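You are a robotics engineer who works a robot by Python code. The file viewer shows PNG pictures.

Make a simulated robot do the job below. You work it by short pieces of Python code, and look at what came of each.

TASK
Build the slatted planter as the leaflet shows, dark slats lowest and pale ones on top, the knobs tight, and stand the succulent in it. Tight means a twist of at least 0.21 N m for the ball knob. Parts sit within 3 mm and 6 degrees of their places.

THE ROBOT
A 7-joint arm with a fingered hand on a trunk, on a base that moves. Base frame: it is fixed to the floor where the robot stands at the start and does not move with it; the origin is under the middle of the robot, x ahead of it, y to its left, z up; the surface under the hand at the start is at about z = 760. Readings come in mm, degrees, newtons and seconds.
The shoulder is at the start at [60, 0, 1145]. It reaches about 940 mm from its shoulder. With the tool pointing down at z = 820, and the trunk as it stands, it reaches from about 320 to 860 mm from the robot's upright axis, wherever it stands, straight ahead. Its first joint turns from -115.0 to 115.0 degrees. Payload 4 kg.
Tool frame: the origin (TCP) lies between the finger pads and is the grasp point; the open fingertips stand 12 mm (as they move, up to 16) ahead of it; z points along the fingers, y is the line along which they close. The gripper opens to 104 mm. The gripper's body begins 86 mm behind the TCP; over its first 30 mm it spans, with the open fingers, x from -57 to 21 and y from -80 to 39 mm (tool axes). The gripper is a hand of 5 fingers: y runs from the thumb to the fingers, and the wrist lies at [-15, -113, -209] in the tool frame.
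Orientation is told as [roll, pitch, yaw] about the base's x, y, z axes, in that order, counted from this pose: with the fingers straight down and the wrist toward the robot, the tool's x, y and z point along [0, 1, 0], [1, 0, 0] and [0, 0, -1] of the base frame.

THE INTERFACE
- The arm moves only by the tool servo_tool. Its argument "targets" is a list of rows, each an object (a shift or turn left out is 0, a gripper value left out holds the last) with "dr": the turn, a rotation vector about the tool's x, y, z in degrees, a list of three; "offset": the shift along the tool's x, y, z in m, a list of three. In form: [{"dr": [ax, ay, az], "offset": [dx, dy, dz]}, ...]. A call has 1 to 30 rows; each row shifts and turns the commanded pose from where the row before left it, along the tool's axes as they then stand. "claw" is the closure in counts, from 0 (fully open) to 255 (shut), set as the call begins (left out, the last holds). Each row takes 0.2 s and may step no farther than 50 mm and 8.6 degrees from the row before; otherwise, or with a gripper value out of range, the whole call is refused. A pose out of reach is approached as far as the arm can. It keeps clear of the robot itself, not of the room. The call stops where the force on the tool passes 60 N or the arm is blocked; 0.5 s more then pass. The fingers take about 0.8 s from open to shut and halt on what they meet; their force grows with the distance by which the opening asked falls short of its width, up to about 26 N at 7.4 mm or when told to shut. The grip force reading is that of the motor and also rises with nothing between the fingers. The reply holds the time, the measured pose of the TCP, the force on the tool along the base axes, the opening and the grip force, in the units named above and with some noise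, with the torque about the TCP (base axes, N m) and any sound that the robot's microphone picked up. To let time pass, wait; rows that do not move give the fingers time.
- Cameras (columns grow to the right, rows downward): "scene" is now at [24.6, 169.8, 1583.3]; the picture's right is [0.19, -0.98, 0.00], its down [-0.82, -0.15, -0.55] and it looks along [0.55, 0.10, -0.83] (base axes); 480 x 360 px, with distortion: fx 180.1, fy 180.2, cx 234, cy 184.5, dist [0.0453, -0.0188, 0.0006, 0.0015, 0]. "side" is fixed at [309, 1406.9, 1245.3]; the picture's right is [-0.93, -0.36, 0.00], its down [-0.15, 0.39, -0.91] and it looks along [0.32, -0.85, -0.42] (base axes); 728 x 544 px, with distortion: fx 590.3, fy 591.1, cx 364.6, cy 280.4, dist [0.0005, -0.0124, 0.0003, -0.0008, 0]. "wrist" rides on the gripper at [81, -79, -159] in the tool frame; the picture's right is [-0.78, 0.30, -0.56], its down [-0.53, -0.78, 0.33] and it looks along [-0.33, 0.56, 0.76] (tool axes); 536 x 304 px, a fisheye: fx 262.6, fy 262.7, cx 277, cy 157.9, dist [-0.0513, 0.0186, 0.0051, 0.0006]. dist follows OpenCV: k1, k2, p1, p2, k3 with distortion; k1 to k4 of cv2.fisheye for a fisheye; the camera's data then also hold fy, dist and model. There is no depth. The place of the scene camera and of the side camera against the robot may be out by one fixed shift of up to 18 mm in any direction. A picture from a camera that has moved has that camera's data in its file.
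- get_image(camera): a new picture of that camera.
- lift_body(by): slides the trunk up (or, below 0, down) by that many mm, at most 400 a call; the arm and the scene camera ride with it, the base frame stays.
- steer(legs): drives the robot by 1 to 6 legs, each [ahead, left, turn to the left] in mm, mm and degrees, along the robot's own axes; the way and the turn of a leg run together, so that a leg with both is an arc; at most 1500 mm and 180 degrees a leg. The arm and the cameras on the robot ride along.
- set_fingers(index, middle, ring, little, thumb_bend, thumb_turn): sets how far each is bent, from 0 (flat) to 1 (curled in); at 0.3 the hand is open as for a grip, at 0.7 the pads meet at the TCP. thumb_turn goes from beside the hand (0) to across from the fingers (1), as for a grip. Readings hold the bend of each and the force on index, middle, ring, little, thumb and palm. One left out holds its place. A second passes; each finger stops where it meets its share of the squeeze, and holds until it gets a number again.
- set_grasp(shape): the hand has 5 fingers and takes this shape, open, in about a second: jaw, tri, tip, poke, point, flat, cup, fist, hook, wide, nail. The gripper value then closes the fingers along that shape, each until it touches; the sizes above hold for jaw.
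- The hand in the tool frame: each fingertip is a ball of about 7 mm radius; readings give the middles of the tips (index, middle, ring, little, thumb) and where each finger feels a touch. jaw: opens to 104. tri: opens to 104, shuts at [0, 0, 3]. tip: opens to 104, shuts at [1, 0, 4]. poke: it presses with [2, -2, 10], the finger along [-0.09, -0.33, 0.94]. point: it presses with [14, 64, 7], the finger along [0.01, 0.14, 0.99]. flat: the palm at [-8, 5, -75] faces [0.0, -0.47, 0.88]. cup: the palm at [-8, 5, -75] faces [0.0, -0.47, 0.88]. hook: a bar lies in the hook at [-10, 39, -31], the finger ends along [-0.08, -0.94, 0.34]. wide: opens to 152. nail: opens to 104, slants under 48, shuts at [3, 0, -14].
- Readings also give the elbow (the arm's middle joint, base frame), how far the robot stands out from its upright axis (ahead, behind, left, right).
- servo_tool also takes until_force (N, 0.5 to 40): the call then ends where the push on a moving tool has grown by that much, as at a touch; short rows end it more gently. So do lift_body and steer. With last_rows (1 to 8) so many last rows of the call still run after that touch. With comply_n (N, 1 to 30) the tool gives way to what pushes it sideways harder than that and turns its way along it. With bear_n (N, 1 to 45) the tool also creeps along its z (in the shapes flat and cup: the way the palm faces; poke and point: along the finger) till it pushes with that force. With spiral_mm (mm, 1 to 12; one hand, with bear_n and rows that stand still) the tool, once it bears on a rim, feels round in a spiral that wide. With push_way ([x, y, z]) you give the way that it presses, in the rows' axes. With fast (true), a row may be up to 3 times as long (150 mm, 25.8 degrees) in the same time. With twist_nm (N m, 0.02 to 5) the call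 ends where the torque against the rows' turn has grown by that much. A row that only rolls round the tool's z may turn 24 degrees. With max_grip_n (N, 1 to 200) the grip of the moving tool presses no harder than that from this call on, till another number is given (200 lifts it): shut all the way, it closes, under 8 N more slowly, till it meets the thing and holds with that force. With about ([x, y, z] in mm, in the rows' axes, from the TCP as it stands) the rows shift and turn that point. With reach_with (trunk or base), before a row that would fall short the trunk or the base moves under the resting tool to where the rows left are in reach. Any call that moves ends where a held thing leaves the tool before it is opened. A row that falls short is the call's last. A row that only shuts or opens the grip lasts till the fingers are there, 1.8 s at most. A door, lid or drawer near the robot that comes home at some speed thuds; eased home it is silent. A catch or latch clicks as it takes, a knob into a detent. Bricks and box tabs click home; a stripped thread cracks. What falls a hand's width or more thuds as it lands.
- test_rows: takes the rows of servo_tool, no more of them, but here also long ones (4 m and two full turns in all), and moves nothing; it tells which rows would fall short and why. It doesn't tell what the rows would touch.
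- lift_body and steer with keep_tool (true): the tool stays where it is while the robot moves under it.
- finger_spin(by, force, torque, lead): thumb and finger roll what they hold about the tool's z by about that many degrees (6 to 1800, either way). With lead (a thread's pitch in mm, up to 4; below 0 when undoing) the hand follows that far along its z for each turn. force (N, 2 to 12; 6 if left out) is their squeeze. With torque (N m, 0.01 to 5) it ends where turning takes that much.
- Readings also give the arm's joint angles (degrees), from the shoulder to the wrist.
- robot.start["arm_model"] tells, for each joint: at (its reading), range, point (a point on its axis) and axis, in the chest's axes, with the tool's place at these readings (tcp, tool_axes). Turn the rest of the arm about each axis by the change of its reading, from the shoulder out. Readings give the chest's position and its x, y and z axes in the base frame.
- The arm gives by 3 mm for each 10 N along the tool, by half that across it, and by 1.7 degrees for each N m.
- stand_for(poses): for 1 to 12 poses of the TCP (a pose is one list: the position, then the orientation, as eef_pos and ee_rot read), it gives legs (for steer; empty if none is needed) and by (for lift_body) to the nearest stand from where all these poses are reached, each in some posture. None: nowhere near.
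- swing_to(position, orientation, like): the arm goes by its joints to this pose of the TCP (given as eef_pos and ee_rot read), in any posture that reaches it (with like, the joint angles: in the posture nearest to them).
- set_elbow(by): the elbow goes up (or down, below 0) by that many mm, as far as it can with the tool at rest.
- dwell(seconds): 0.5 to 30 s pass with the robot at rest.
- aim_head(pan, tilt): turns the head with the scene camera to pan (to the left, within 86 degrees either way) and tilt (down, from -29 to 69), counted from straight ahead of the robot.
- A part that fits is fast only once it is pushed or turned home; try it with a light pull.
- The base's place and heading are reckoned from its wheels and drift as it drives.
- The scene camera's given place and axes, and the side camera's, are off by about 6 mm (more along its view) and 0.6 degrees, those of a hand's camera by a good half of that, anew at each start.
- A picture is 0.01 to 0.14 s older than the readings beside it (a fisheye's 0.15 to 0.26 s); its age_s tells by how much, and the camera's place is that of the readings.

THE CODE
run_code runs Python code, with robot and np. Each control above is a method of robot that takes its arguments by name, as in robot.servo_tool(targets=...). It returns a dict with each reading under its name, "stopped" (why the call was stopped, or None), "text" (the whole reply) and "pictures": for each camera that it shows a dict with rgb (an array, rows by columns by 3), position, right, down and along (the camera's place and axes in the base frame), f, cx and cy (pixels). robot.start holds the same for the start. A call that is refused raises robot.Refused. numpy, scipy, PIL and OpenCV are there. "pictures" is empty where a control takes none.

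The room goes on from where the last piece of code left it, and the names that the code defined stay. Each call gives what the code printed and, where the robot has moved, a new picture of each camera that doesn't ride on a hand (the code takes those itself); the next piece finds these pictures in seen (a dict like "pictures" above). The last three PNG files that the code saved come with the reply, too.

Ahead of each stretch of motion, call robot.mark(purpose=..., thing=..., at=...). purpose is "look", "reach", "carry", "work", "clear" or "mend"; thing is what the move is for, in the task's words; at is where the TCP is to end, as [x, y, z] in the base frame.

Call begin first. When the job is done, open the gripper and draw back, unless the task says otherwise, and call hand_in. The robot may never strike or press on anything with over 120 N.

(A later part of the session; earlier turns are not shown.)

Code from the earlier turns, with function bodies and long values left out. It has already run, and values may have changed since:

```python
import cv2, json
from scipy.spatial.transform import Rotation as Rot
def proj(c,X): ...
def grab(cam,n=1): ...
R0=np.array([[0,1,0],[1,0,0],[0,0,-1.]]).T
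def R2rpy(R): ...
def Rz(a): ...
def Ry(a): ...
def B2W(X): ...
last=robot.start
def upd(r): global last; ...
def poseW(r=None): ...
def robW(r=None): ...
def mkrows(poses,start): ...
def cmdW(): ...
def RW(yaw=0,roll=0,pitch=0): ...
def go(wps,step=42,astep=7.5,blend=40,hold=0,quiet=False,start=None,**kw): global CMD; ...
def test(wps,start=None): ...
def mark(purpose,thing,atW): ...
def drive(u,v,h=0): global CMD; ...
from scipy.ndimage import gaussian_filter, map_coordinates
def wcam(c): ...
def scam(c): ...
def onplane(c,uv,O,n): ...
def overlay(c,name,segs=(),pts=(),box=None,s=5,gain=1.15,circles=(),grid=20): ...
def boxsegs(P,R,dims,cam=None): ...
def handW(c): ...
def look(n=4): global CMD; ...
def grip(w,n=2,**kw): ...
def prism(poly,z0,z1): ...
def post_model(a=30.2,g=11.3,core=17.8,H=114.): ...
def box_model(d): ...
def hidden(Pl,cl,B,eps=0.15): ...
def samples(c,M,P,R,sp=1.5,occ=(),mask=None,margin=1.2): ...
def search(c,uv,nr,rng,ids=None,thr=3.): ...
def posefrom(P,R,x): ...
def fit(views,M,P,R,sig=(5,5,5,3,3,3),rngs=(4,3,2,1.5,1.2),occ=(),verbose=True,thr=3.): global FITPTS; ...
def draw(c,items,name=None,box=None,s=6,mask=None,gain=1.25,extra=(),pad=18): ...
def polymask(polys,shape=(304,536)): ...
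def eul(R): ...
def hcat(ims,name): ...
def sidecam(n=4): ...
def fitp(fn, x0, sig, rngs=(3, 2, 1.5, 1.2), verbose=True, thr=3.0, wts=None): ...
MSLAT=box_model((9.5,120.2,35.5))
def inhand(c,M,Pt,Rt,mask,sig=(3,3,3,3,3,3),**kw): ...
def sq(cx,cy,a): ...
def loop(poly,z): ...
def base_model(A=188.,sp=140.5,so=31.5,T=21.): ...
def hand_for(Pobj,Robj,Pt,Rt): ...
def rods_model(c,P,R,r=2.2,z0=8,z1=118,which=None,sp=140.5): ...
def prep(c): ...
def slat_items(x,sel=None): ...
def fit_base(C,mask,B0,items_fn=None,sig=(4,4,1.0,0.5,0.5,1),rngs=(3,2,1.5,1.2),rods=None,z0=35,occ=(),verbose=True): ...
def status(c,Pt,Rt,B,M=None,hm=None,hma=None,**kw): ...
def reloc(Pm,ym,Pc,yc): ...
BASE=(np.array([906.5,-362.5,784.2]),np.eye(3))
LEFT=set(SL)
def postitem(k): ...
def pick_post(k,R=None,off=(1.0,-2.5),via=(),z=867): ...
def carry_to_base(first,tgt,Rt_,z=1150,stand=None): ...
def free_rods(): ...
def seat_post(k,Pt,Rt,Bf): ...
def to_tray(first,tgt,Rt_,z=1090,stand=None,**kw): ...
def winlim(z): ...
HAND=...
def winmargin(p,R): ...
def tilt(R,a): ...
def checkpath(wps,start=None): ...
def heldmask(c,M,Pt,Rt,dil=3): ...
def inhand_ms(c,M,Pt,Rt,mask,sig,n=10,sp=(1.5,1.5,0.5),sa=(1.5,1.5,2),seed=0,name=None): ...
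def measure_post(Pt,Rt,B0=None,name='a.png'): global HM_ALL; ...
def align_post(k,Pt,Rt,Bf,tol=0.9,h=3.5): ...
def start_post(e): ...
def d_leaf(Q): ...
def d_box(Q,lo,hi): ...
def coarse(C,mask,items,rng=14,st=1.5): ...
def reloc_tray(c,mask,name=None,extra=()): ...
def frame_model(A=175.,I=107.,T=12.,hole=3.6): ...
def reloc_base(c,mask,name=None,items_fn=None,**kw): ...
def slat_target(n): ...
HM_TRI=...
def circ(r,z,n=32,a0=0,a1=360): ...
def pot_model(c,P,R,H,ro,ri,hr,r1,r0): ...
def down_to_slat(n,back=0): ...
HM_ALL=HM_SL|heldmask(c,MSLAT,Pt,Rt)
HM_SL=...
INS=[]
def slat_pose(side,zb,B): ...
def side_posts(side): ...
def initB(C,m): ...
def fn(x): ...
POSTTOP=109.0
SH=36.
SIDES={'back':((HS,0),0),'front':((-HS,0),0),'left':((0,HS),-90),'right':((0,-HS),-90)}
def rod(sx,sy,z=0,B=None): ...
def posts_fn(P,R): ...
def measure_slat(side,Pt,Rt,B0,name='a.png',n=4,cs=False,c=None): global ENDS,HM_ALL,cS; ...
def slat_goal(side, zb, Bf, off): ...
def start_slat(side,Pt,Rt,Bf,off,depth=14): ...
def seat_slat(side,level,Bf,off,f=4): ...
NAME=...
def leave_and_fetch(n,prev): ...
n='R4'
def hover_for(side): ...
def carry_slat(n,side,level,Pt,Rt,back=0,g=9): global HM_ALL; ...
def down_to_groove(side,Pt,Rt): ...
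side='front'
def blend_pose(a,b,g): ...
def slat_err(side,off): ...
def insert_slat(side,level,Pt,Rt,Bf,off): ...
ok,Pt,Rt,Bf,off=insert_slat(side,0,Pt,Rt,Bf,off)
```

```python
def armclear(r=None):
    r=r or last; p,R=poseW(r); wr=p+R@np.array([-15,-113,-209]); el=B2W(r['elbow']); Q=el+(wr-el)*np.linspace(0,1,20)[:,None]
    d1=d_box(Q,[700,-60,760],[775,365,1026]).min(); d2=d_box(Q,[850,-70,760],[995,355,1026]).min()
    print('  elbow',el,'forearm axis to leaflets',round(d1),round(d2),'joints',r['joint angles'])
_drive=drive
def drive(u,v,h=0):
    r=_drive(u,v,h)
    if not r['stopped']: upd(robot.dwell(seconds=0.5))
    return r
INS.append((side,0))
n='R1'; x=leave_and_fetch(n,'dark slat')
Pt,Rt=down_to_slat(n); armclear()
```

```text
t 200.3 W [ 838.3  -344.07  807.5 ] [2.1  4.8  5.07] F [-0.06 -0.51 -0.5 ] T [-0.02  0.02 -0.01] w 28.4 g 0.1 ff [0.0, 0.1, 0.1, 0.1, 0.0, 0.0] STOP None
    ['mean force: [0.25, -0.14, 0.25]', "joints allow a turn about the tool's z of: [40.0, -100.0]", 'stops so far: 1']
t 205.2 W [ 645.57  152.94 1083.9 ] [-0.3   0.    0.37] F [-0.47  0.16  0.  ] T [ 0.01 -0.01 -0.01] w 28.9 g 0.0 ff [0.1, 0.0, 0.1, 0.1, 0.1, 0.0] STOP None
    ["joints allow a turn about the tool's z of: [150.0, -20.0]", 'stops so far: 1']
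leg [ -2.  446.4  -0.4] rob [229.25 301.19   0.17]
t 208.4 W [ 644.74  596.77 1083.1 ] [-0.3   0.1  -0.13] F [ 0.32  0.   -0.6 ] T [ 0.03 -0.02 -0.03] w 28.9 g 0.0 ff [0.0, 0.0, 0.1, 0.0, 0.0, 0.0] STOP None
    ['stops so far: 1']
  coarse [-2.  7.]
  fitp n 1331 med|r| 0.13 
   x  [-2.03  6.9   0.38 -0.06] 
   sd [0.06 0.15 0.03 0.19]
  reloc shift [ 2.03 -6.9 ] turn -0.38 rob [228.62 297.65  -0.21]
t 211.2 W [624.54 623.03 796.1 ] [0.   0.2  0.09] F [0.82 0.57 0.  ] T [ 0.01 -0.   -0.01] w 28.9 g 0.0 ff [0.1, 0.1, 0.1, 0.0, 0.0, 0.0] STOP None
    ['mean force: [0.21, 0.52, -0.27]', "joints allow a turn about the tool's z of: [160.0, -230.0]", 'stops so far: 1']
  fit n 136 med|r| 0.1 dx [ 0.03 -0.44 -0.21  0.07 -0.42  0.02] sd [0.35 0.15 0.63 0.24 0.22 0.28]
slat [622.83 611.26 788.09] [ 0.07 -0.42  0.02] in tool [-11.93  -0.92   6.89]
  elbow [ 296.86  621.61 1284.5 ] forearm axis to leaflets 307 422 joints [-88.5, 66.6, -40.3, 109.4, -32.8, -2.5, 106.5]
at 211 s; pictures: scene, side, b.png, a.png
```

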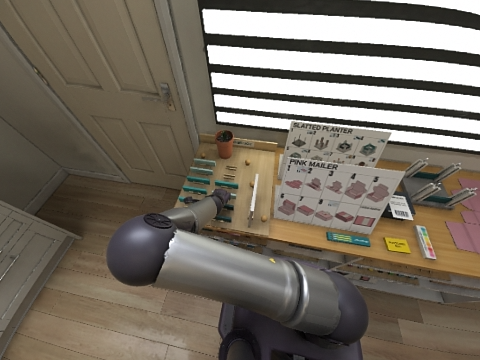

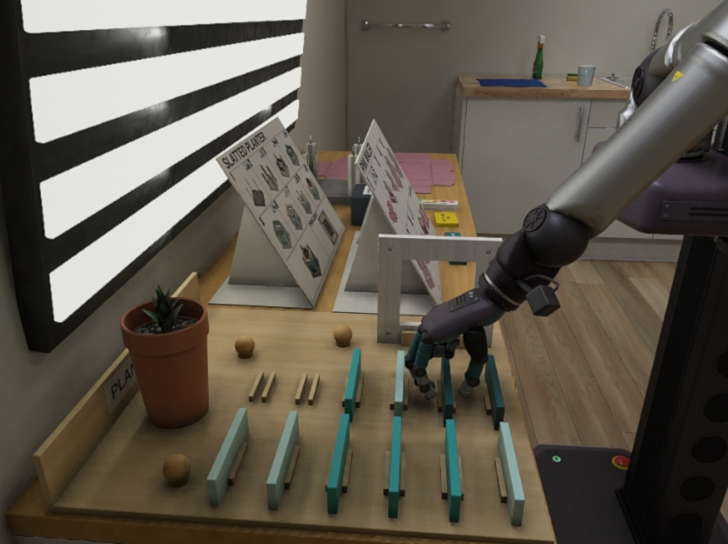

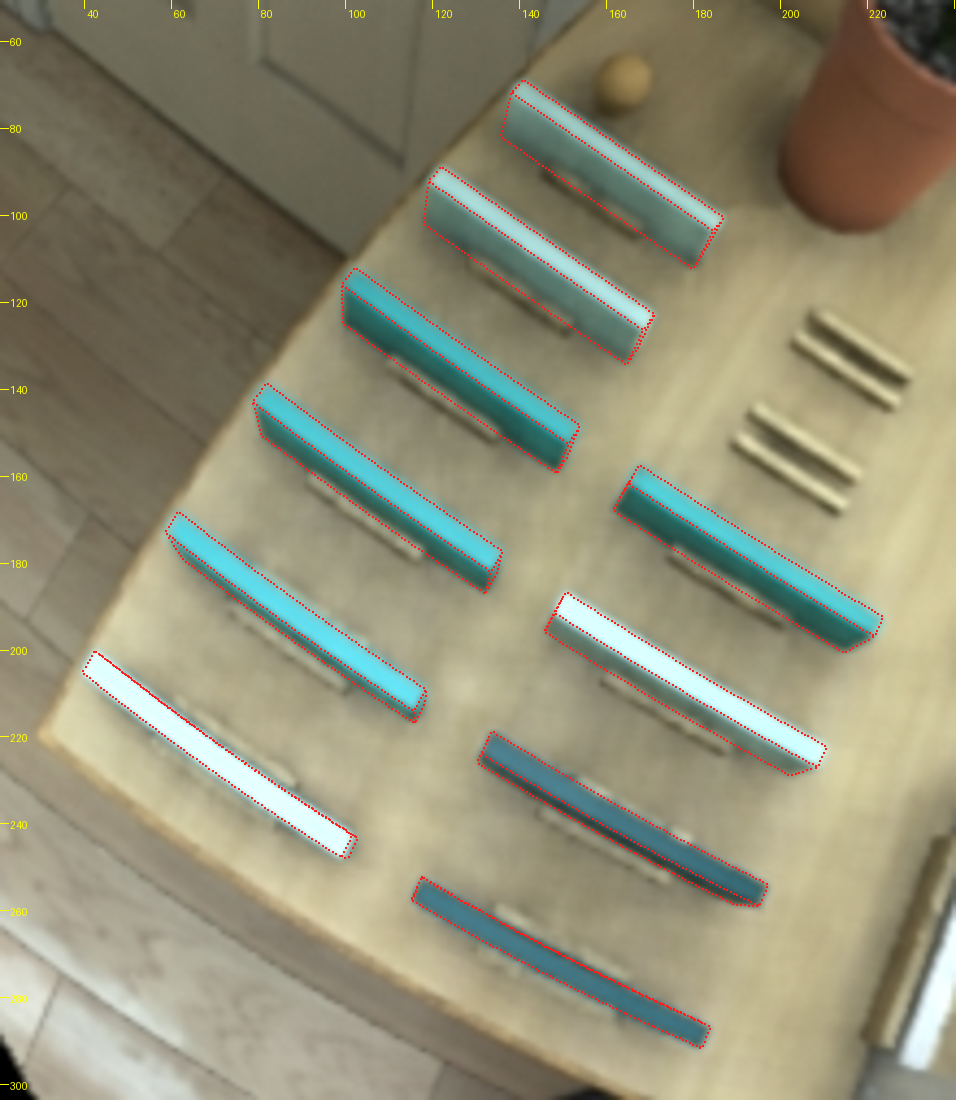

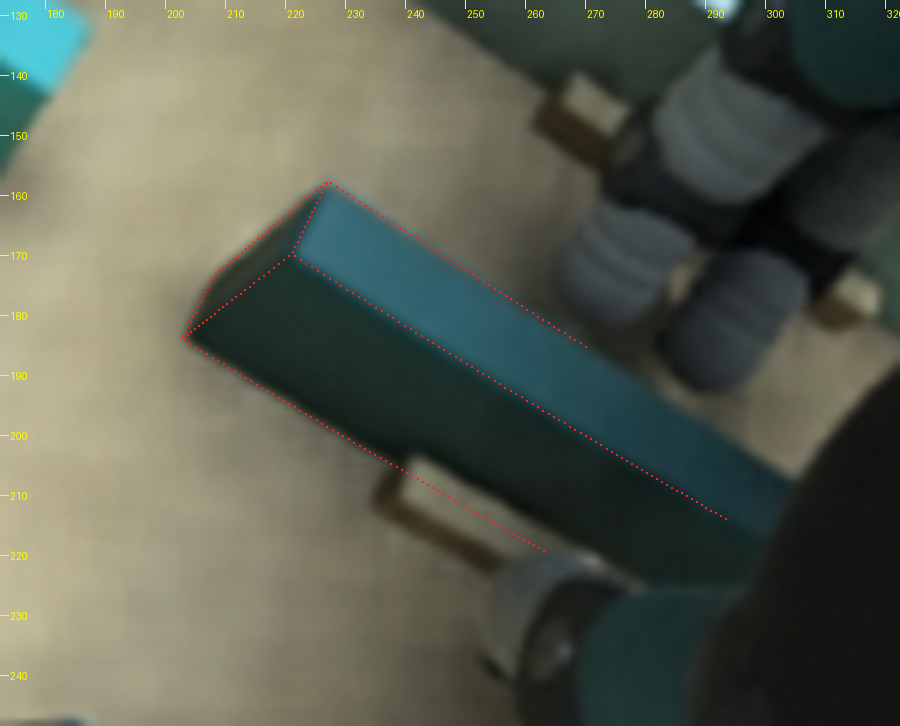

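```python
def carry_slat(n,side,level,Pt,Rt,back=0,g=9):
    global HM_ALL
    assert abs(Pt[1])<3.5 and -18<Pt[0]<-8 and 3<Pt[2]<8.5,Pt
    hv,Rh=hover_for(side); yaw=SIDES[side][1]; stand=(225,-150) if yaw==0 else (225,-220)
    p,R=cmdW(); rob=robW()
    first=[(p+[0,0,35],R),(p+[-back,0,150],R),([0.7*p[0]+0.3*hv[0],p[1]*0.5+270,1090],RW(yaw*0.3))]
    end=np.array([rob[0]+hv[0]-stand[0],rob[1]+hv[1]-stand[1],1090])
    txt=robot.test_rows(targets=mkrows([(np.array(a,float),b) for a,b in first+[(end,Rh)]],cmdW()))['text']; assert txt.startswith('every row'),txt
    assert checkpath(first+[(end,Rh)])>12
    r=grip(None,2,max_grip_n=g); assert 3<r['width']<10.5
    LEFT.discard(n)
    goal=hand_for(*slat_pose(side,level*SH,BASE),Pt,Rt)[0]; mark('carry',NAME[n],goal)
    r=carry_to_base(first,hv,Rh,z=1090,stand=stand); assert not r['stopped']
    armclear()
    c=look(5)
    Pt,Rt=inhand_ms(c,MSLAT,Pt*[1,0,1]+[0,-1.3,0],R0.T@Ry(-2.5)@Rz(-2.5),HM_SL,(3,3,1.0,3,6,3),n=14,sp=(1,1.2,0.4),sa=(2.5,1,2)); print('inhand',Pt,eul(R0@Rt))
    HM_ALL=HM_SL|heldmask(c,MSLAT,Pt,Rt)
    p,R=handW(c); im=draw(wcam(c),[(MSLAT,p+R@Pt,R@Rt)],'b.png',box=(195,140,370,270),s=5,mask=HM_SL)
    reloc_base(c,HM_ALL,'c.png',items_fn=posts_fn,rods=[])
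    return Pt,Rt
side='right'
Pt,Rt=carry_slat(n,side,0,Pt,Rt)
t1=hand_for(*slat_pose(side,POSTTOP+6,BASE),Pt,Rt); t2=hand_for(*slat_pose(side,0,BASE),Pt,Rt); test([t1,t2]); print(winmargin(*t1),winmargin(*poseW()))
```

```text
t 213.2 W [624.51 623.25 796.1 ] [0.   0.2  0.09] F [0.7 0.5 0.4] T [-0.03  0.   -0.03] w 6.7 g 8.9 ff [4.6, 3.7, 0.0, 0.0, 8.3, 0.1] STOP None
    ['mean force: [-0.1, 0.06, 0.29]', 'touch: [[8.5, 5.5, 4.0], [-8.2, 5.4, 3.3], -, -, [0.4, -4.4, 2.9]]', "joints allow a turn about the tool's z of: [160.0, -230.0]", 'stops so far: 1']
t 217.9 W [ 883.24   97.72 1091.1 ] [  0.2    0.1  -89.81] F [ 0.66 -0.22  0.  ] T [-0.03  0.   -0.02] w 7.2 g 8.9 ff [4.9, 3.3, 0.1, 0.0, 8.2, 0.0] STOP None
    ['touch: [[9.1, 5.9, 3.1], [-9.4, 5.9, 3.1], -, -, [-0.3, -4.5, 2.9]]', "joints allow a turn about the tool's z of: [40.0, -170.0]", 'stops so far: 1']
leg [  -2.7 -517.7    0.2] rob [ 224.85 -220.32   -0.41]
t 221.0 W [ 880.29 -419.68 1089.1 ] [  0.3    0.   -89.81] F [0.03 0.73 0.3 ] T [0.   0.01 0.  ] w 7.8 g 8.8 ff [4.4, 3.6, 0.0, 0.1, 7.9, 0.1] STOP None
    ['touch: [[7.8, 5.7, 3.4], [-8.7, 5.1, 3.2], -, -, [-0.3, -4.4, 2.8]]', 'stops so far: 1']
  elbow [ 549.63 -162.32 1366.4 ] forearm axis to leaflets 353 357 joints [-12.1, 50.8, -41.9, 60.1, -4.7, 66.6, 76.7]
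  ms score 109.1 of 165
inhand [-12.09   1.09   6.24] [0.14 1.97 0.04]
  coarse [ 0.  -1.5]
  fitp n 714 med|r| 0.25 
   x  [-0.52  0.21  1.89 -0.   -0.01 -0.1 ] 
   sd [0.09 0.1  0.34 0.05 0.04 0.05]
  reloc shift [0.52 1.29] turn 0.1 rob [ 225.09 -220.29   -0.31]
every row is in reach
fingertips at the last pose, as now bent (base frame): [[1031.0, -126.0, 805.0], [1014.0, -131.0, 805.0], [994.0, -121.0, 874.0], [982.0, -122.0, 877.0], [1017.0, -109.0, 804.0]]
21.926878313347515 37.52374651308787
at 222 s; pictures: scene, side, b.png, c.png
```

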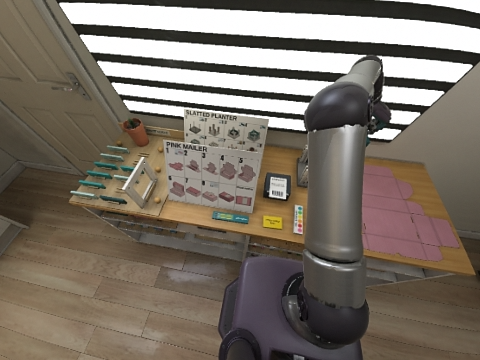

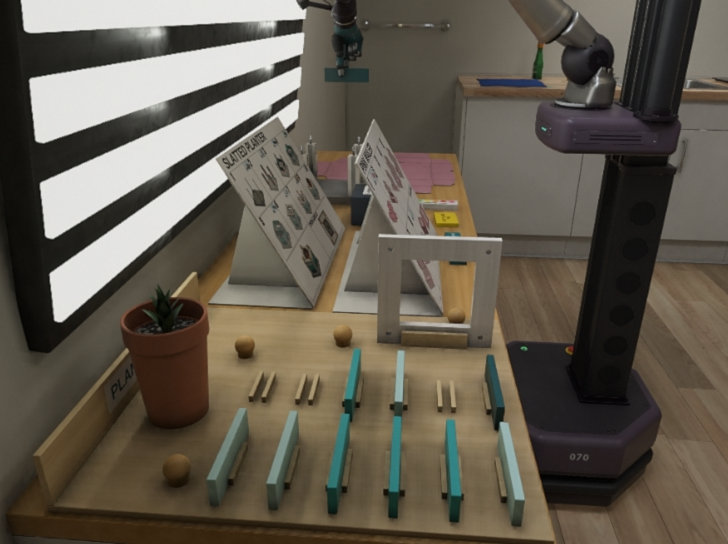

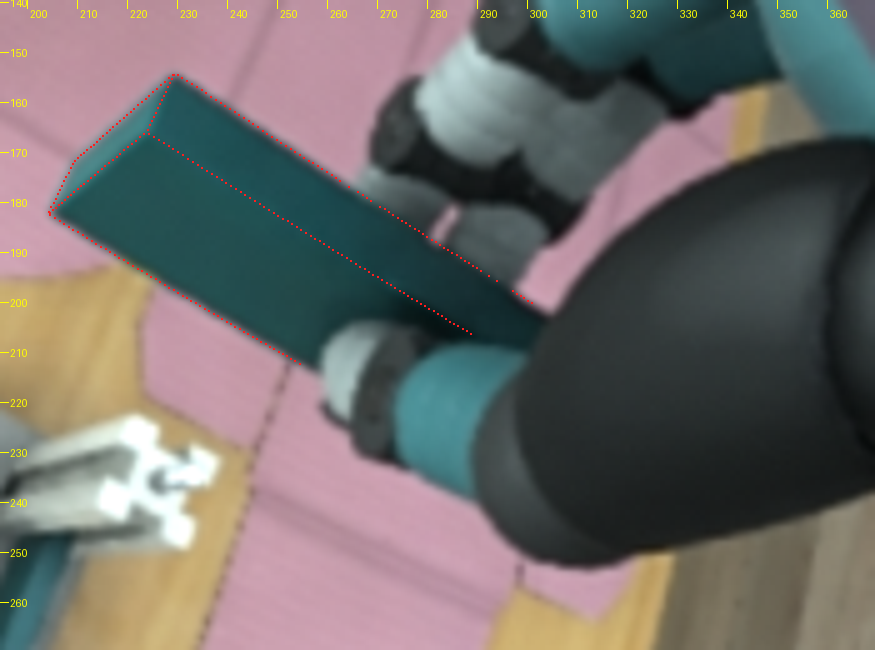

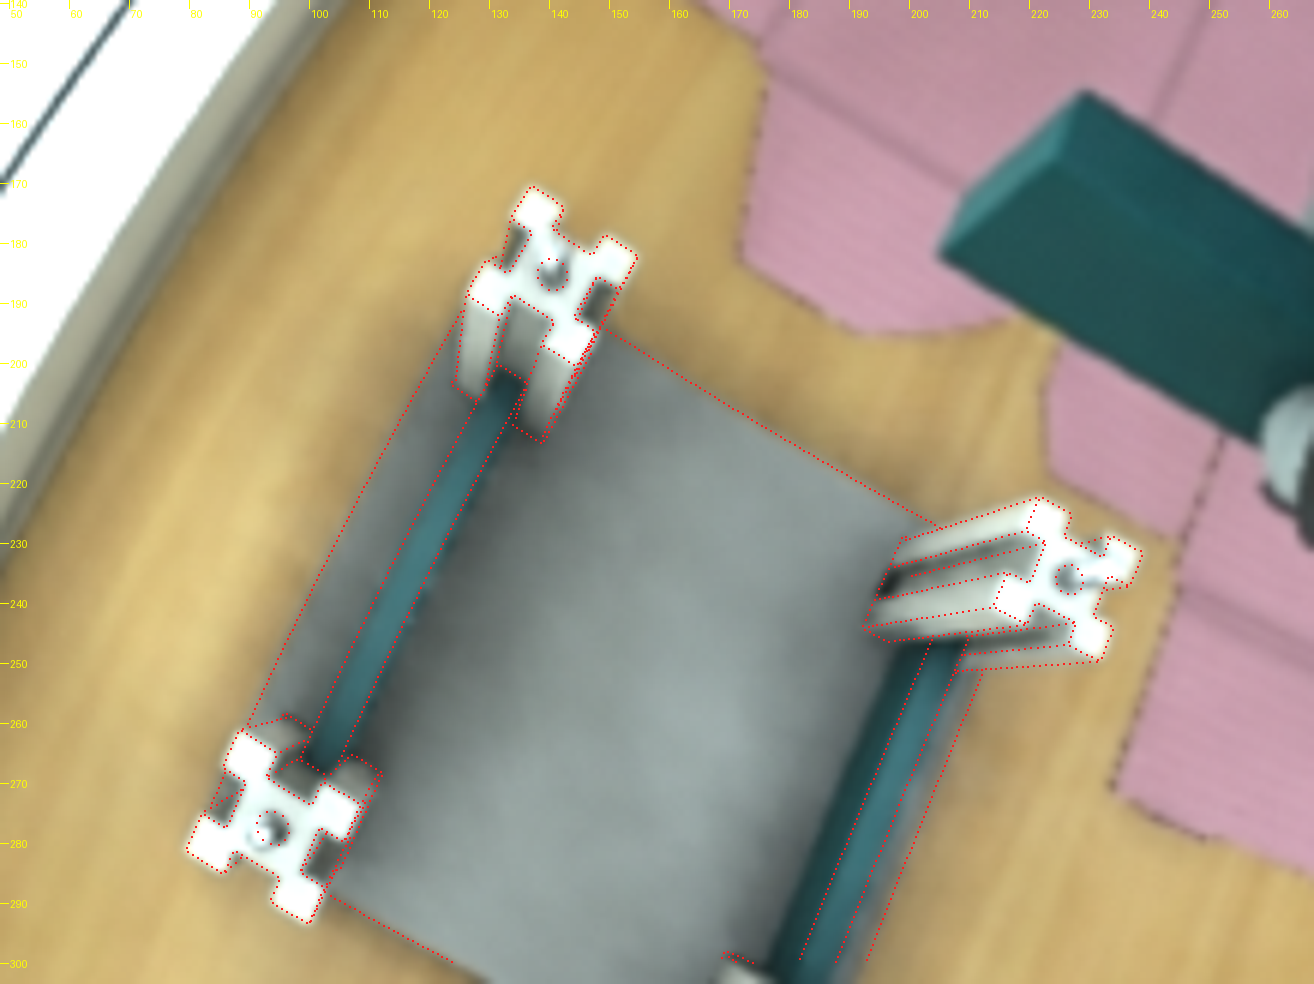

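```python
def side_refine(c,a,b,name=None):
    # joint wrist+side fit of the held slat; the side view may be shifted
    C=prep(wcam(c)); p,R=handW(c); D=prep(sidecam(5)); P0,Q0=p+R@a,R@b
    hm=np.zeros(D['rgb'].shape[:2],np.uint8)
    for h in HAND[:13]:
        q=p+R@h[:3]; uv=proj(D,q)[0]; cv2.circle(hm,(int(uv[0]),int(uv[1])),int(h[3]*D['f']/np.linalg.norm(q-D['position']))+2,1,-1)
    hm=hm>0; best=None; prep(D)
    for du in np.arange(-7,7.1,1.0):
        for dz in np.arange(-6,6.1,1.0):
            P=P0+[du,0,dz]; pts,dirs,ids=samples(D,MSLAT,P,Q0,mask=hm); uv=proj(D,pts@Q0.T+P); t=proj(D,(pts+0.1*dirs)@Q0.T+P)-uv; t/=np.linalg.norm(t,axis=1,keepdims=True); nr=np.c_[-t[:,1],t[:,0]]
            f=lambda q:np.stack([map_coordinates(ch,[q[:,1],q[:,0]],order=1) for ch in D['sm']],1)
            sc=np.sqrt(np.linalg.norm(f(uv+0.6*nr)-f(uv-0.6*nr),axis=1)).mean()
            if best is None or sc>best[0]: best=(sc,du,dz)
    def fn(x):
        P,Q=posefrom(P0,Q0,x[:6]); return [(C,HM_SL,[(MSLAT,P,Q)]),(D,hm,[(MSLAT,P+[x[6],0,x[7]],Q)])]
    x=fitp(fn,np.r_[np.zeros(6),best[1:]],[2,2,0.7,3,3,3,3,3],rngs=(1.5,1.2,1.0),verbose=False)
    P,Q=posefrom(P0,Q0,x[:6]); print('  side refine',x)
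    if name: draw(D,fn(x)[1][2],name,mask=hm,s=14,pad=10)
    return R.T@(P-p),R.T@Q
Pt,Rt=side_refine(look(5),Pt,Rt,'b.png'); print(Pt,eul(R0@Rt))
Pt,Rt,Bf,off=down_to_groove(side,Pt,Rt); armclear()
a,b=side_refine(cS,Pt,Rt,'c.png'); print(a,eul(R0@b))
```

```text
side refine [-0.06 -0.02  0.03  0.11  0.26 -0.08  0.05 -2.3 ]
[-12.15   1.11   6.22] [-0.12  2.08 -0.05]
t 224.3 W [ 918.97 -430.12  924.3 ] [  0.1   -2.2  -89.81] F [-0.6  -0.22 -0.4 ] T [-0.02 -0.02 -0.03] w 5.5 g 8.7 ff [3.8, 4.3, 0.0, 0.0, 7.9, 0.1] STOP None
    ['mean force: [0.18, -0.23, -0.4]', 'touch: [[9.1, 4.4, 4.3], [-9.2, 6.0, 3.2], -, -, [0.9, -5.0, 3.2]]', "joints allow a turn about the tool's z of: [30.0, -160.0]", 'stops so far: 1']
  ms score 109.0 of 162
inhand [-11.87   1.17   5.87] [-0.02 -1.38  1.61] | base [ 906.96 -361.3   784.88] [0.09 0.18 0.09] 
 ends [ -1.07  59.79 114.79] [  2.38 -60.36 114.09] rot [ 0.33 -3.52  1.62] 
 posts [(array([-0.03, -0.03]), -0.4), (array([-0.1 ,  0.83]), 1.8)]
  elbow [ 609.87 -171.52 1263.8 ] forearm axis to leaflets 248 247 joints [-8.8, 69.8, -39.6, 54.1, -2.5, 56.5, 85.5]
  side refine [ 0.03 -0.02 -0.01 -0.   -0.15  0.1  -0.47 -0.77]
[-11.84   1.18   5.88] [ 0.14 -1.39  1.7 ]
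at 224 s; pictures: scene, side, b.png, a.png, c.png
```

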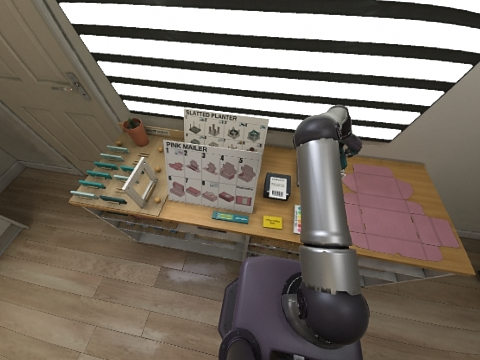

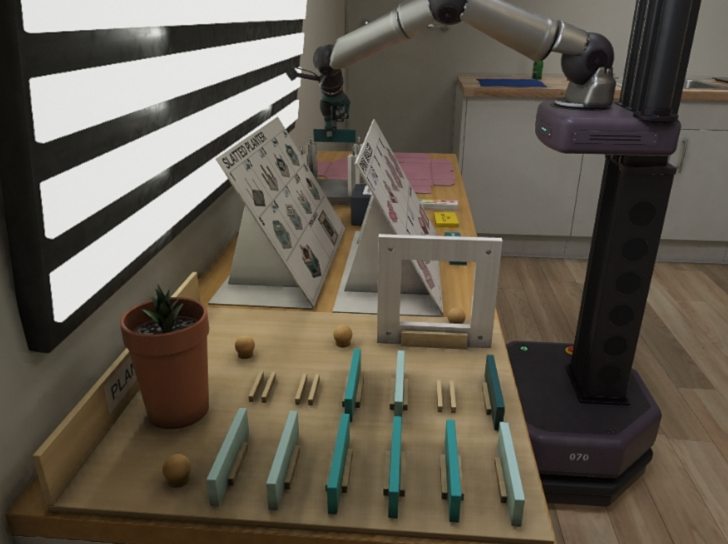

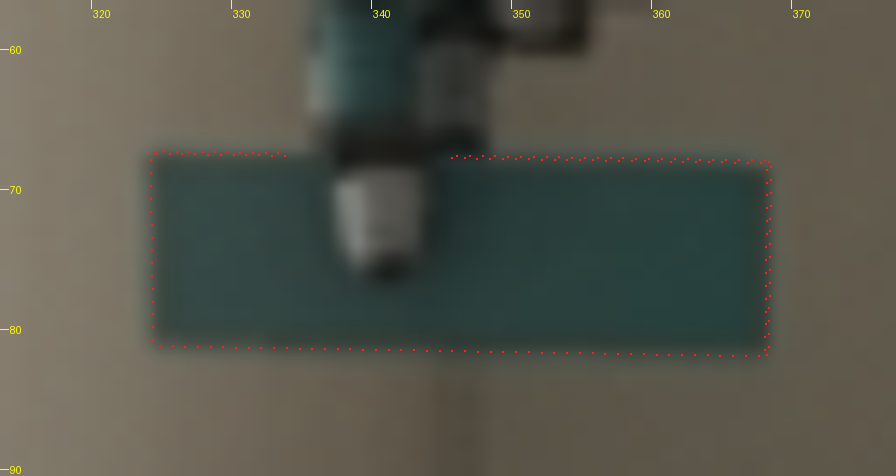

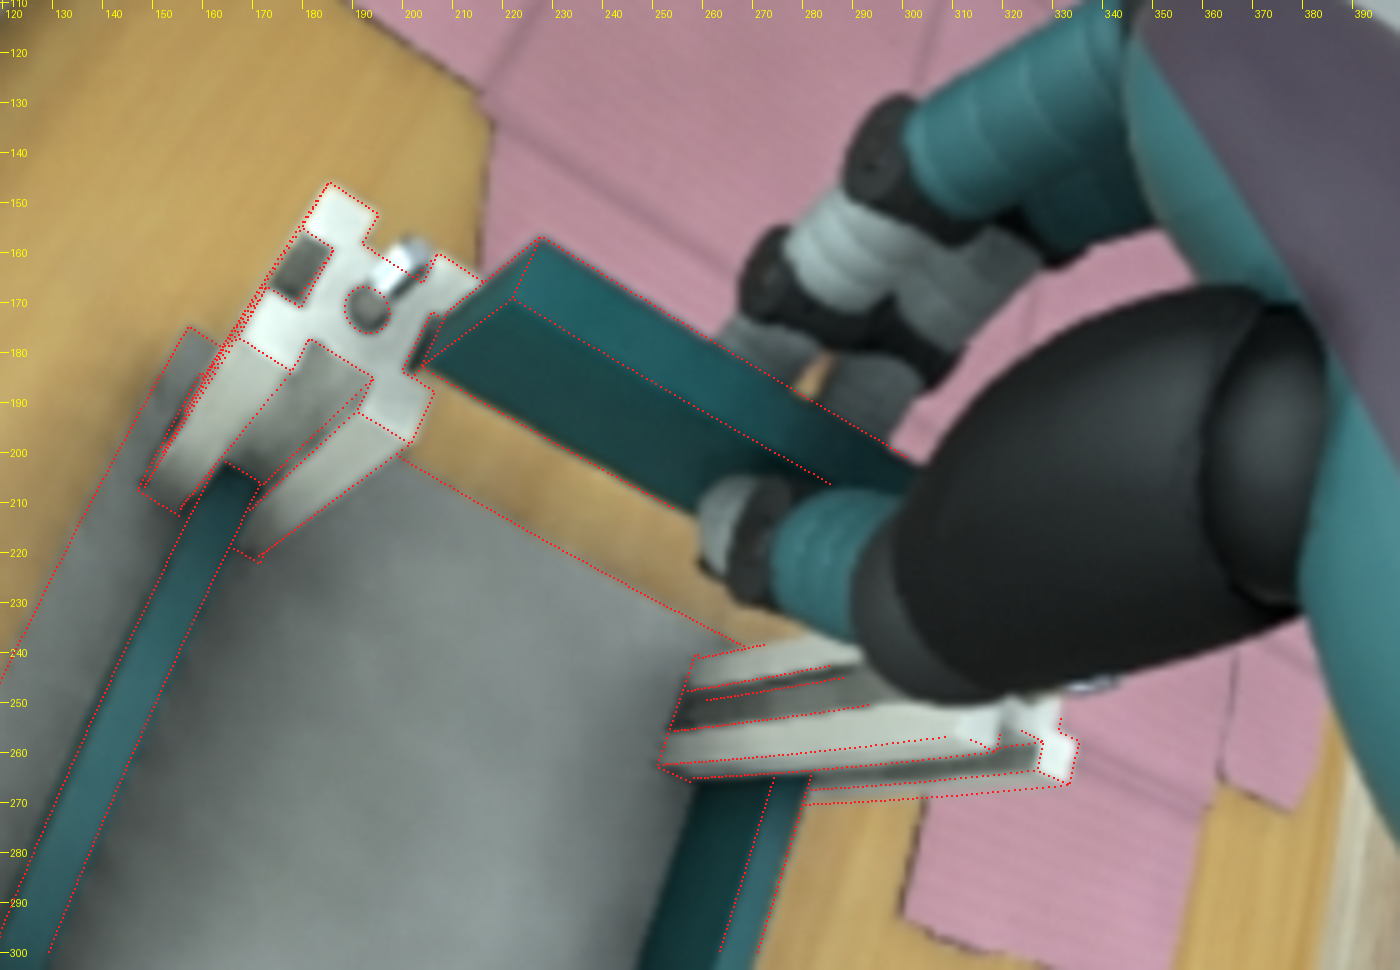

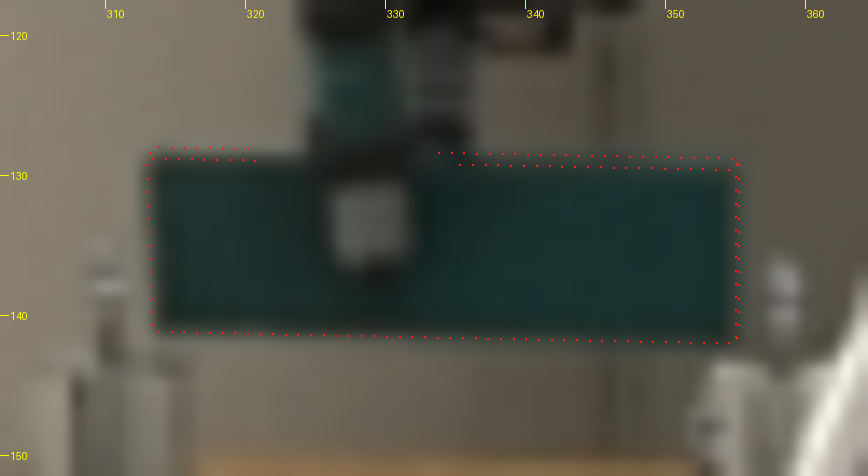

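```python
ok,Pt,Rt,Bf,off=insert_slat(side,0,Pt,Rt,Bf,off); print(ok); armclear()
```

```text
err 2.48 0.69
t 225.8 W [ 920.32 -430.47  920.3 ] [ -0.2    0.7  -91.31] F [ 0.47  0.47 -0.3 ] T [-0.01 -0.01 -0.04] w 7.6 g 9.2 ff [4.3, 3.9, 0.0, 0.0, 8.1, 0.0] STOP None
    ['mean force: [0.08, 0.2, -0.43]', 'touch: [[9.7, 4.7, 3.0], [-9.5, 5.4, 3.3], -, -, [0.4, -5.8, 3.1]]', "joints allow a turn about the tool's z of: [30.0, -160.0]", 'stops so far: 1']
  ms score 102.2 of 161
inhand [-11.54   1.09   5.46] [ 0.5  -2.16  2.01] | base [ 907.62 -362.73  784.63] [-0.01  0.26 -0.1 ] 
 ends [ -1.15  61.22 112.98] [  0.36 -58.96 111.51] rot [ 0.7  -1.54  0.7 ] 
 posts [(array([-0.1 , -0.03]), -0.2), (array([0.16, 0.88]), 2.3)]
err 1.04 0.7
t 228.0 W [ 919.82 -430.09  904.9 ] [ -0.7    1.8  -91.71] F [ 0.73 -0.03  1.7 ] T [ 0.    0.01 -0.03] w 8.1 g 9.1 ff [4.0, 5.1, 0.0, 0.0, 8.4, 0.0] STOP None
    ['touch: [[8.8, 5.0, 2.7], [-9.3, 5.2, 2.8], -, -, [1.2, -4.1, 2.4]]', "joints allow a turn about the tool's z of: [30.0, -160.0]", 'stops so far: 1']
  ms score 95.9 of 169
inhand [-11.3    1.17   4.49] [-7.22  0.14  0.55] | base [ 908.14 -362.83  785.15] [-0.31  0.03  0.02] 
 ends [ 1.35 57.83 89.15] [ -0.55 -61.25 105.42] rot [-7.78  2.22 -1.22] 
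 posts [(array([-0.  , -0.03]), 0.1), (array([-0.15,  0.98]), 2.4)]
False
  elbow [ 616.71 -190.47 1252.7 ] forearm axis to leaflets 252 252 joints [-5.5, 71.7, -37.0, 50.3, -0.2, 58.9, 84.5]
at 228 s; pictures: scene, side, a.png
```

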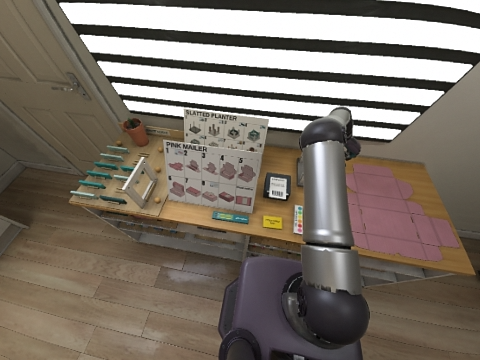

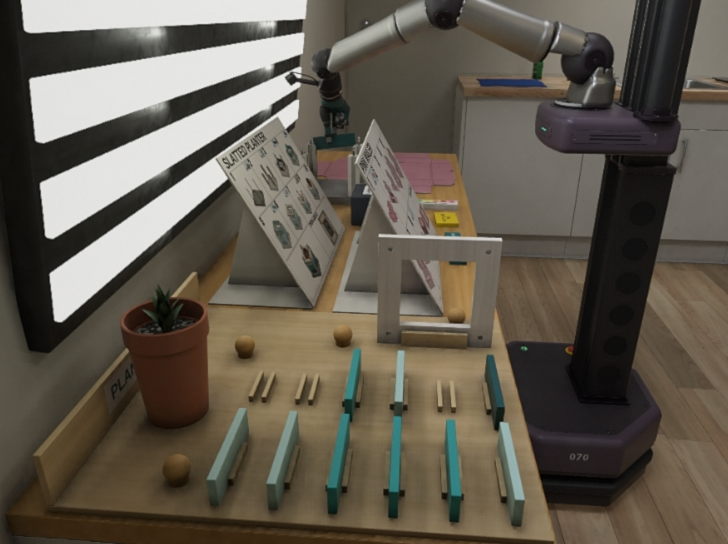

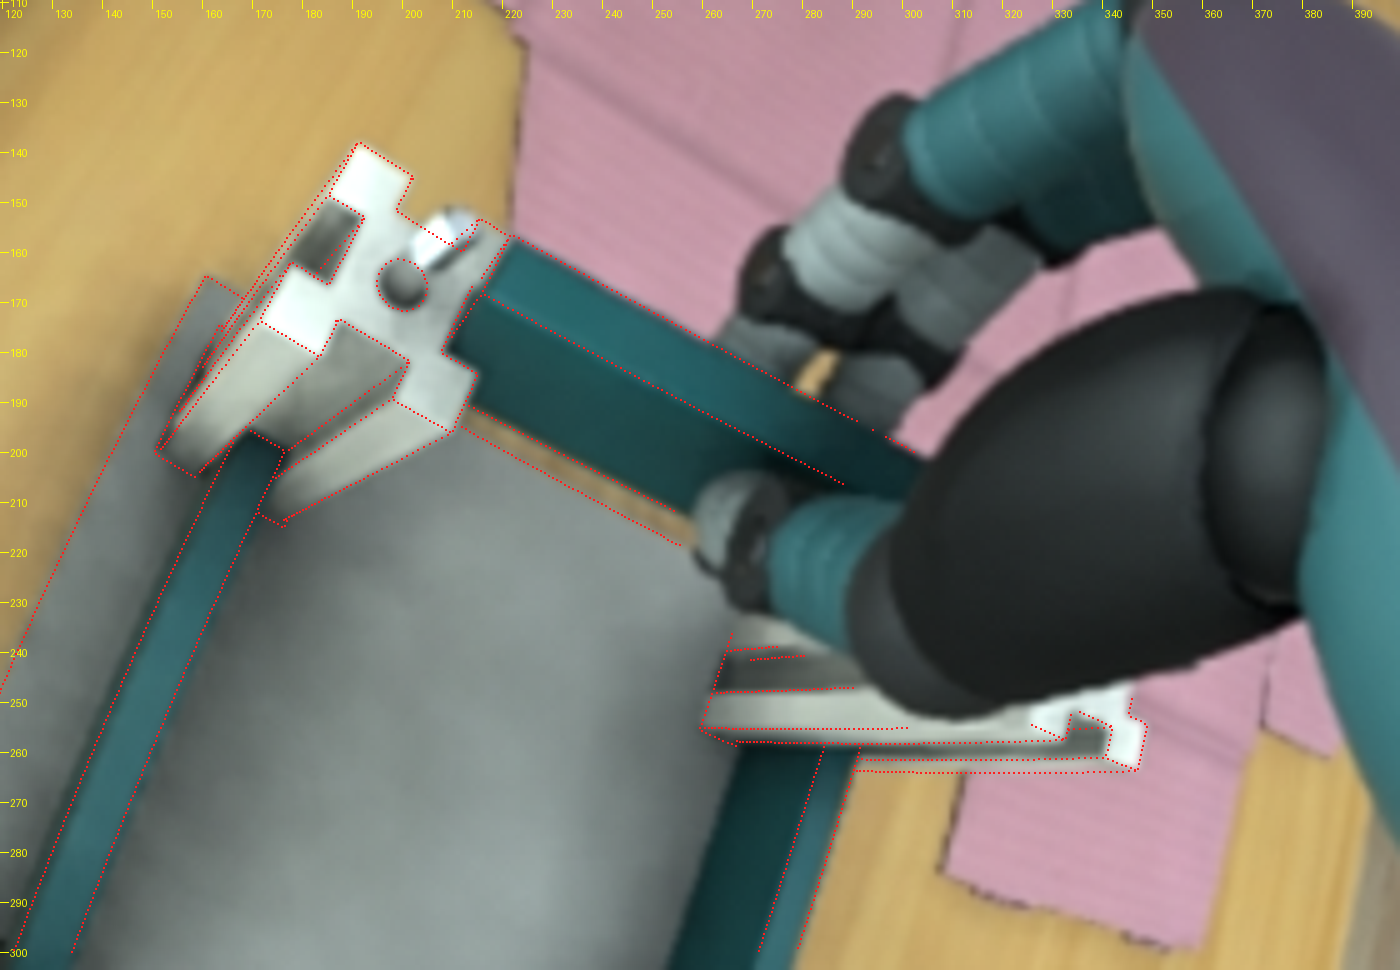

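```python
a,b=side_refine(cS,Pt,Rt,'c.png'); print(a,eul(R0@b))
a,b=side_refine(cS,a,b,'c.png'); print(a,eul(R0@b))
p,R=handW(cS); Ps,Qs=slat_pose(side,0,Bf); Pm,Qm=p+R@a,R@b
for sy in(1,-1):
    for sz in(-1,1): print(Qs.T@(Pm+Qm@[0,60.1*sy,17.75*sz]-Ps)+[0,0,17.75])
sc=grab('scene',8); overlay(scam(sc),'b.png',box=(290,110,380,200),s=10);
D=sidecam(8); overlay(D,'a.png',box=(295,115,375,175),s=15,gain=1.6,grid=10);
```

```text
side refine [ 0.09  0.15  0.32 -0.05  0.12 -0.05 -1.53 -1.65]
[-11.21   1.01   4.17] [-7.34  0.09  0.49]
  side refine [ 0.04  0.13  0.33 -0.08  0.05  0.   -1.51 -1.98]
[-11.19   0.87   3.84] [-7.39  0.01  0.49]
[ 1.18 57.88 89.64]
[  2.57  62.76 124.78]
[ -0.86 -61.15 106.25]
[  0.53 -56.27 141.39]
at 228 s; pictures: c.png, b.png, a.png
```

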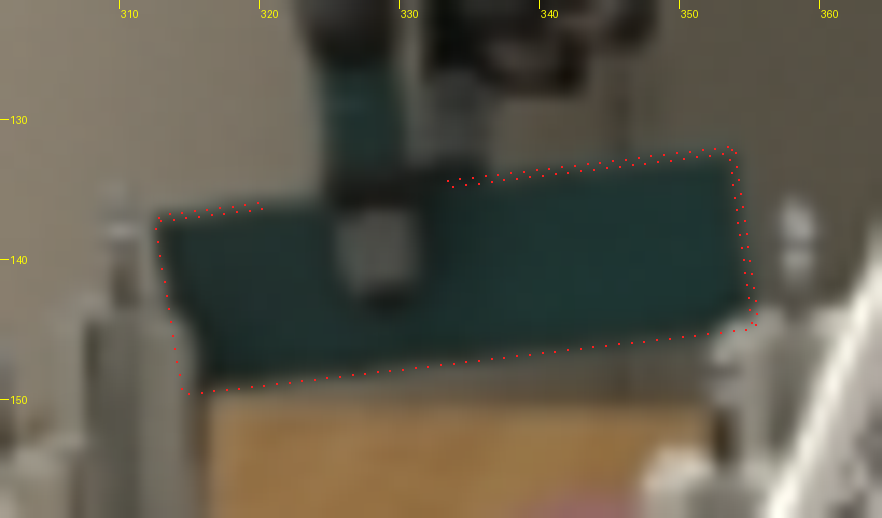

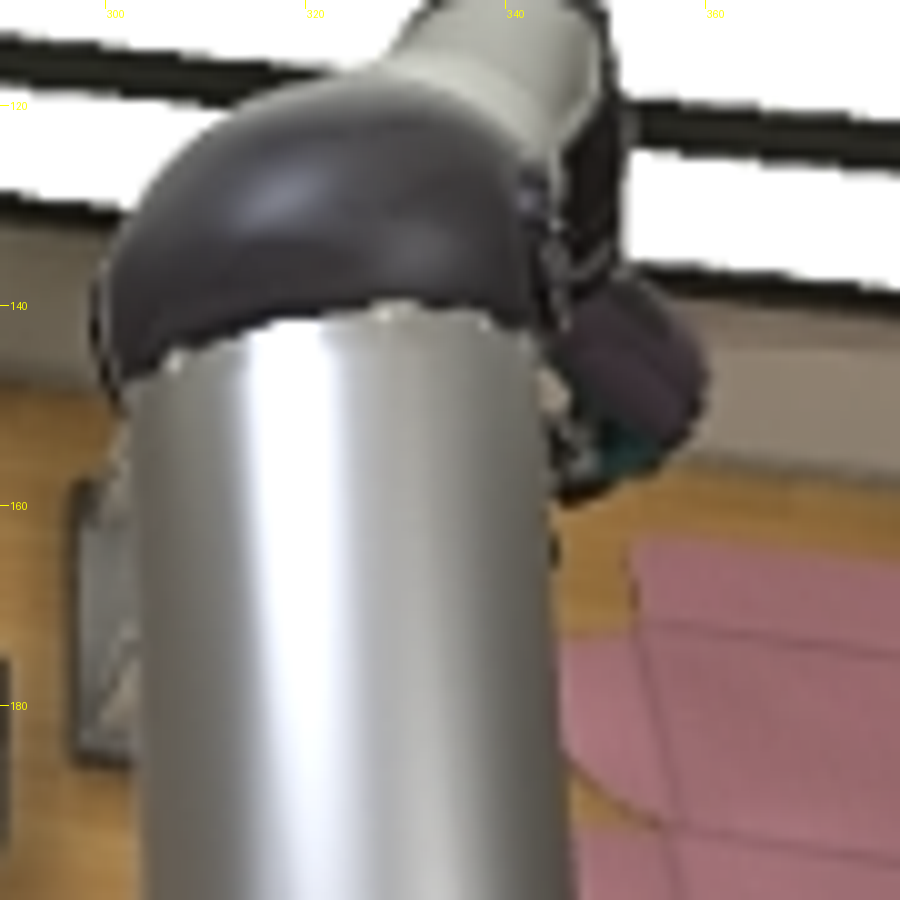

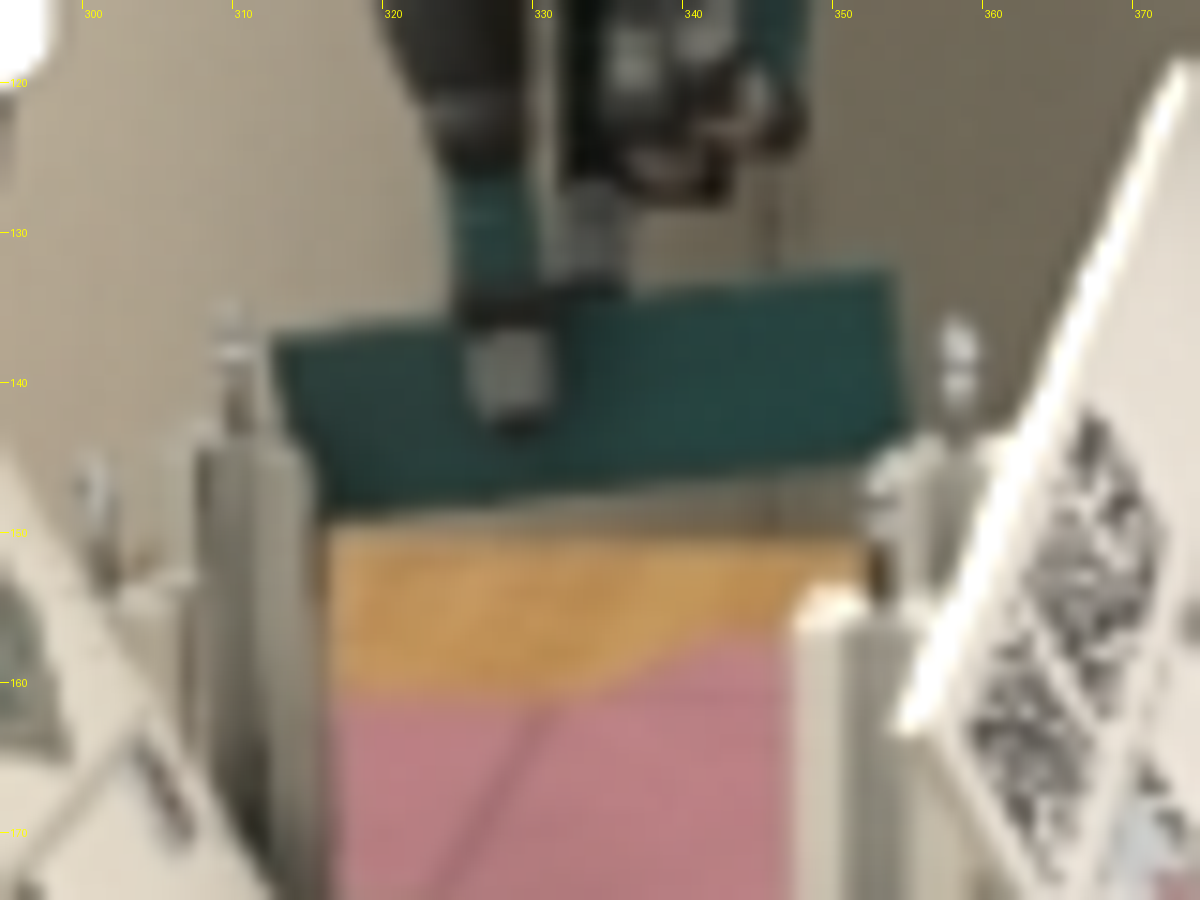

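```python
def groove_off(side,off):
    Z=Rz(SIDES[side][1]).T; k1,k2=side_posts(side); o1=Z@off[k1][0]; o2=Z@off[k2][0]
    o1=o1+[12*np.radians(off[k1][1])*0.8,0,0]; o2=o2+[-12*np.radians(off[k2][1])*0.8,0,0]; return o1,o2
def slat_goal(side,zb,Bf,off):
    P,Q=slat_pose(side,zb,Bf); o1,o2=groove_off(side,off)
    return P+Q@np.r_[((o1+o2)/2)[:2],0],Q@Rz(np.degrees(-(o1[0]-o2[0])/120))
def slat_err(side,off):
    o1,o2=groove_off(side,off); e1,e2,_=ENDS
    return max(abs(e1[0]-o1[0]),abs(e2[0]-o2[0])),abs((e1[1]+e2[1])/2-(o1[1]+o2[1])/2)
Pt,Rt=a,b
p,R=cmdW(); t1=hand_for(*slat_goal(side,POSTTOP+3,Bf,off),Pt,Rt)
mark('mend','dark slat',t1[0])
r=go([(p+[0,0,4],R),t1],step=5,astep=2,blend=2,hold=2)
Pt,Rt,Bf,off=measure_slat(side,Pt,Rt,Bf,n=8)
a,b=side_refine(cS,Pt,Rt,'c.png'); print(a,eul(R0@b))
```

```text
t 229.8 W [ 918.18 -429.97  920.6 ] [  7.3   -0.2  -90.91] F [-0.16 -1.11 -0.1 ] T [-0.    0.02  0.02] w 6.4 g 9.4 ff [3.9, 3.9, 0.0, 0.0, 7.4, 0.1] STOP None
    ['mean force: [0.01, -0.36, 0.09]', 'touch: [[8.3, 5.3, 3.4], [-10.3, 4.6, 3.9], -, -, [1.3, -4.9, 2.9]]', "joints allow a turn about the tool's z of: [50.0, -180.0]", 'stops so far: 1']
  ms score 110.0 of 167
inhand [-11.47   0.26   3.76] [-3.26  0.06  0.8 ] | base [ 907.56 -361.7   786.29] [-0.2  -0.18  0.22] 
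 ends [ -0.55  61.22 114.43] [ -1.19 -58.7  106.39] rot [ 3.84 -0.08 -0.31] 
 posts [(array([-0.07, -0.06]), -0.6), (array([-0.36,  1.4 ]), 2.3)]
  side refine [ 0.04 -0.   -0.01 -0.03 -0.23  0.11 -1.59 -3.35]
[-11.42   0.26   3.77] [-3.03  0.04  0.91]
at 230 s; pictures: scene, side, a.png, c.png
```

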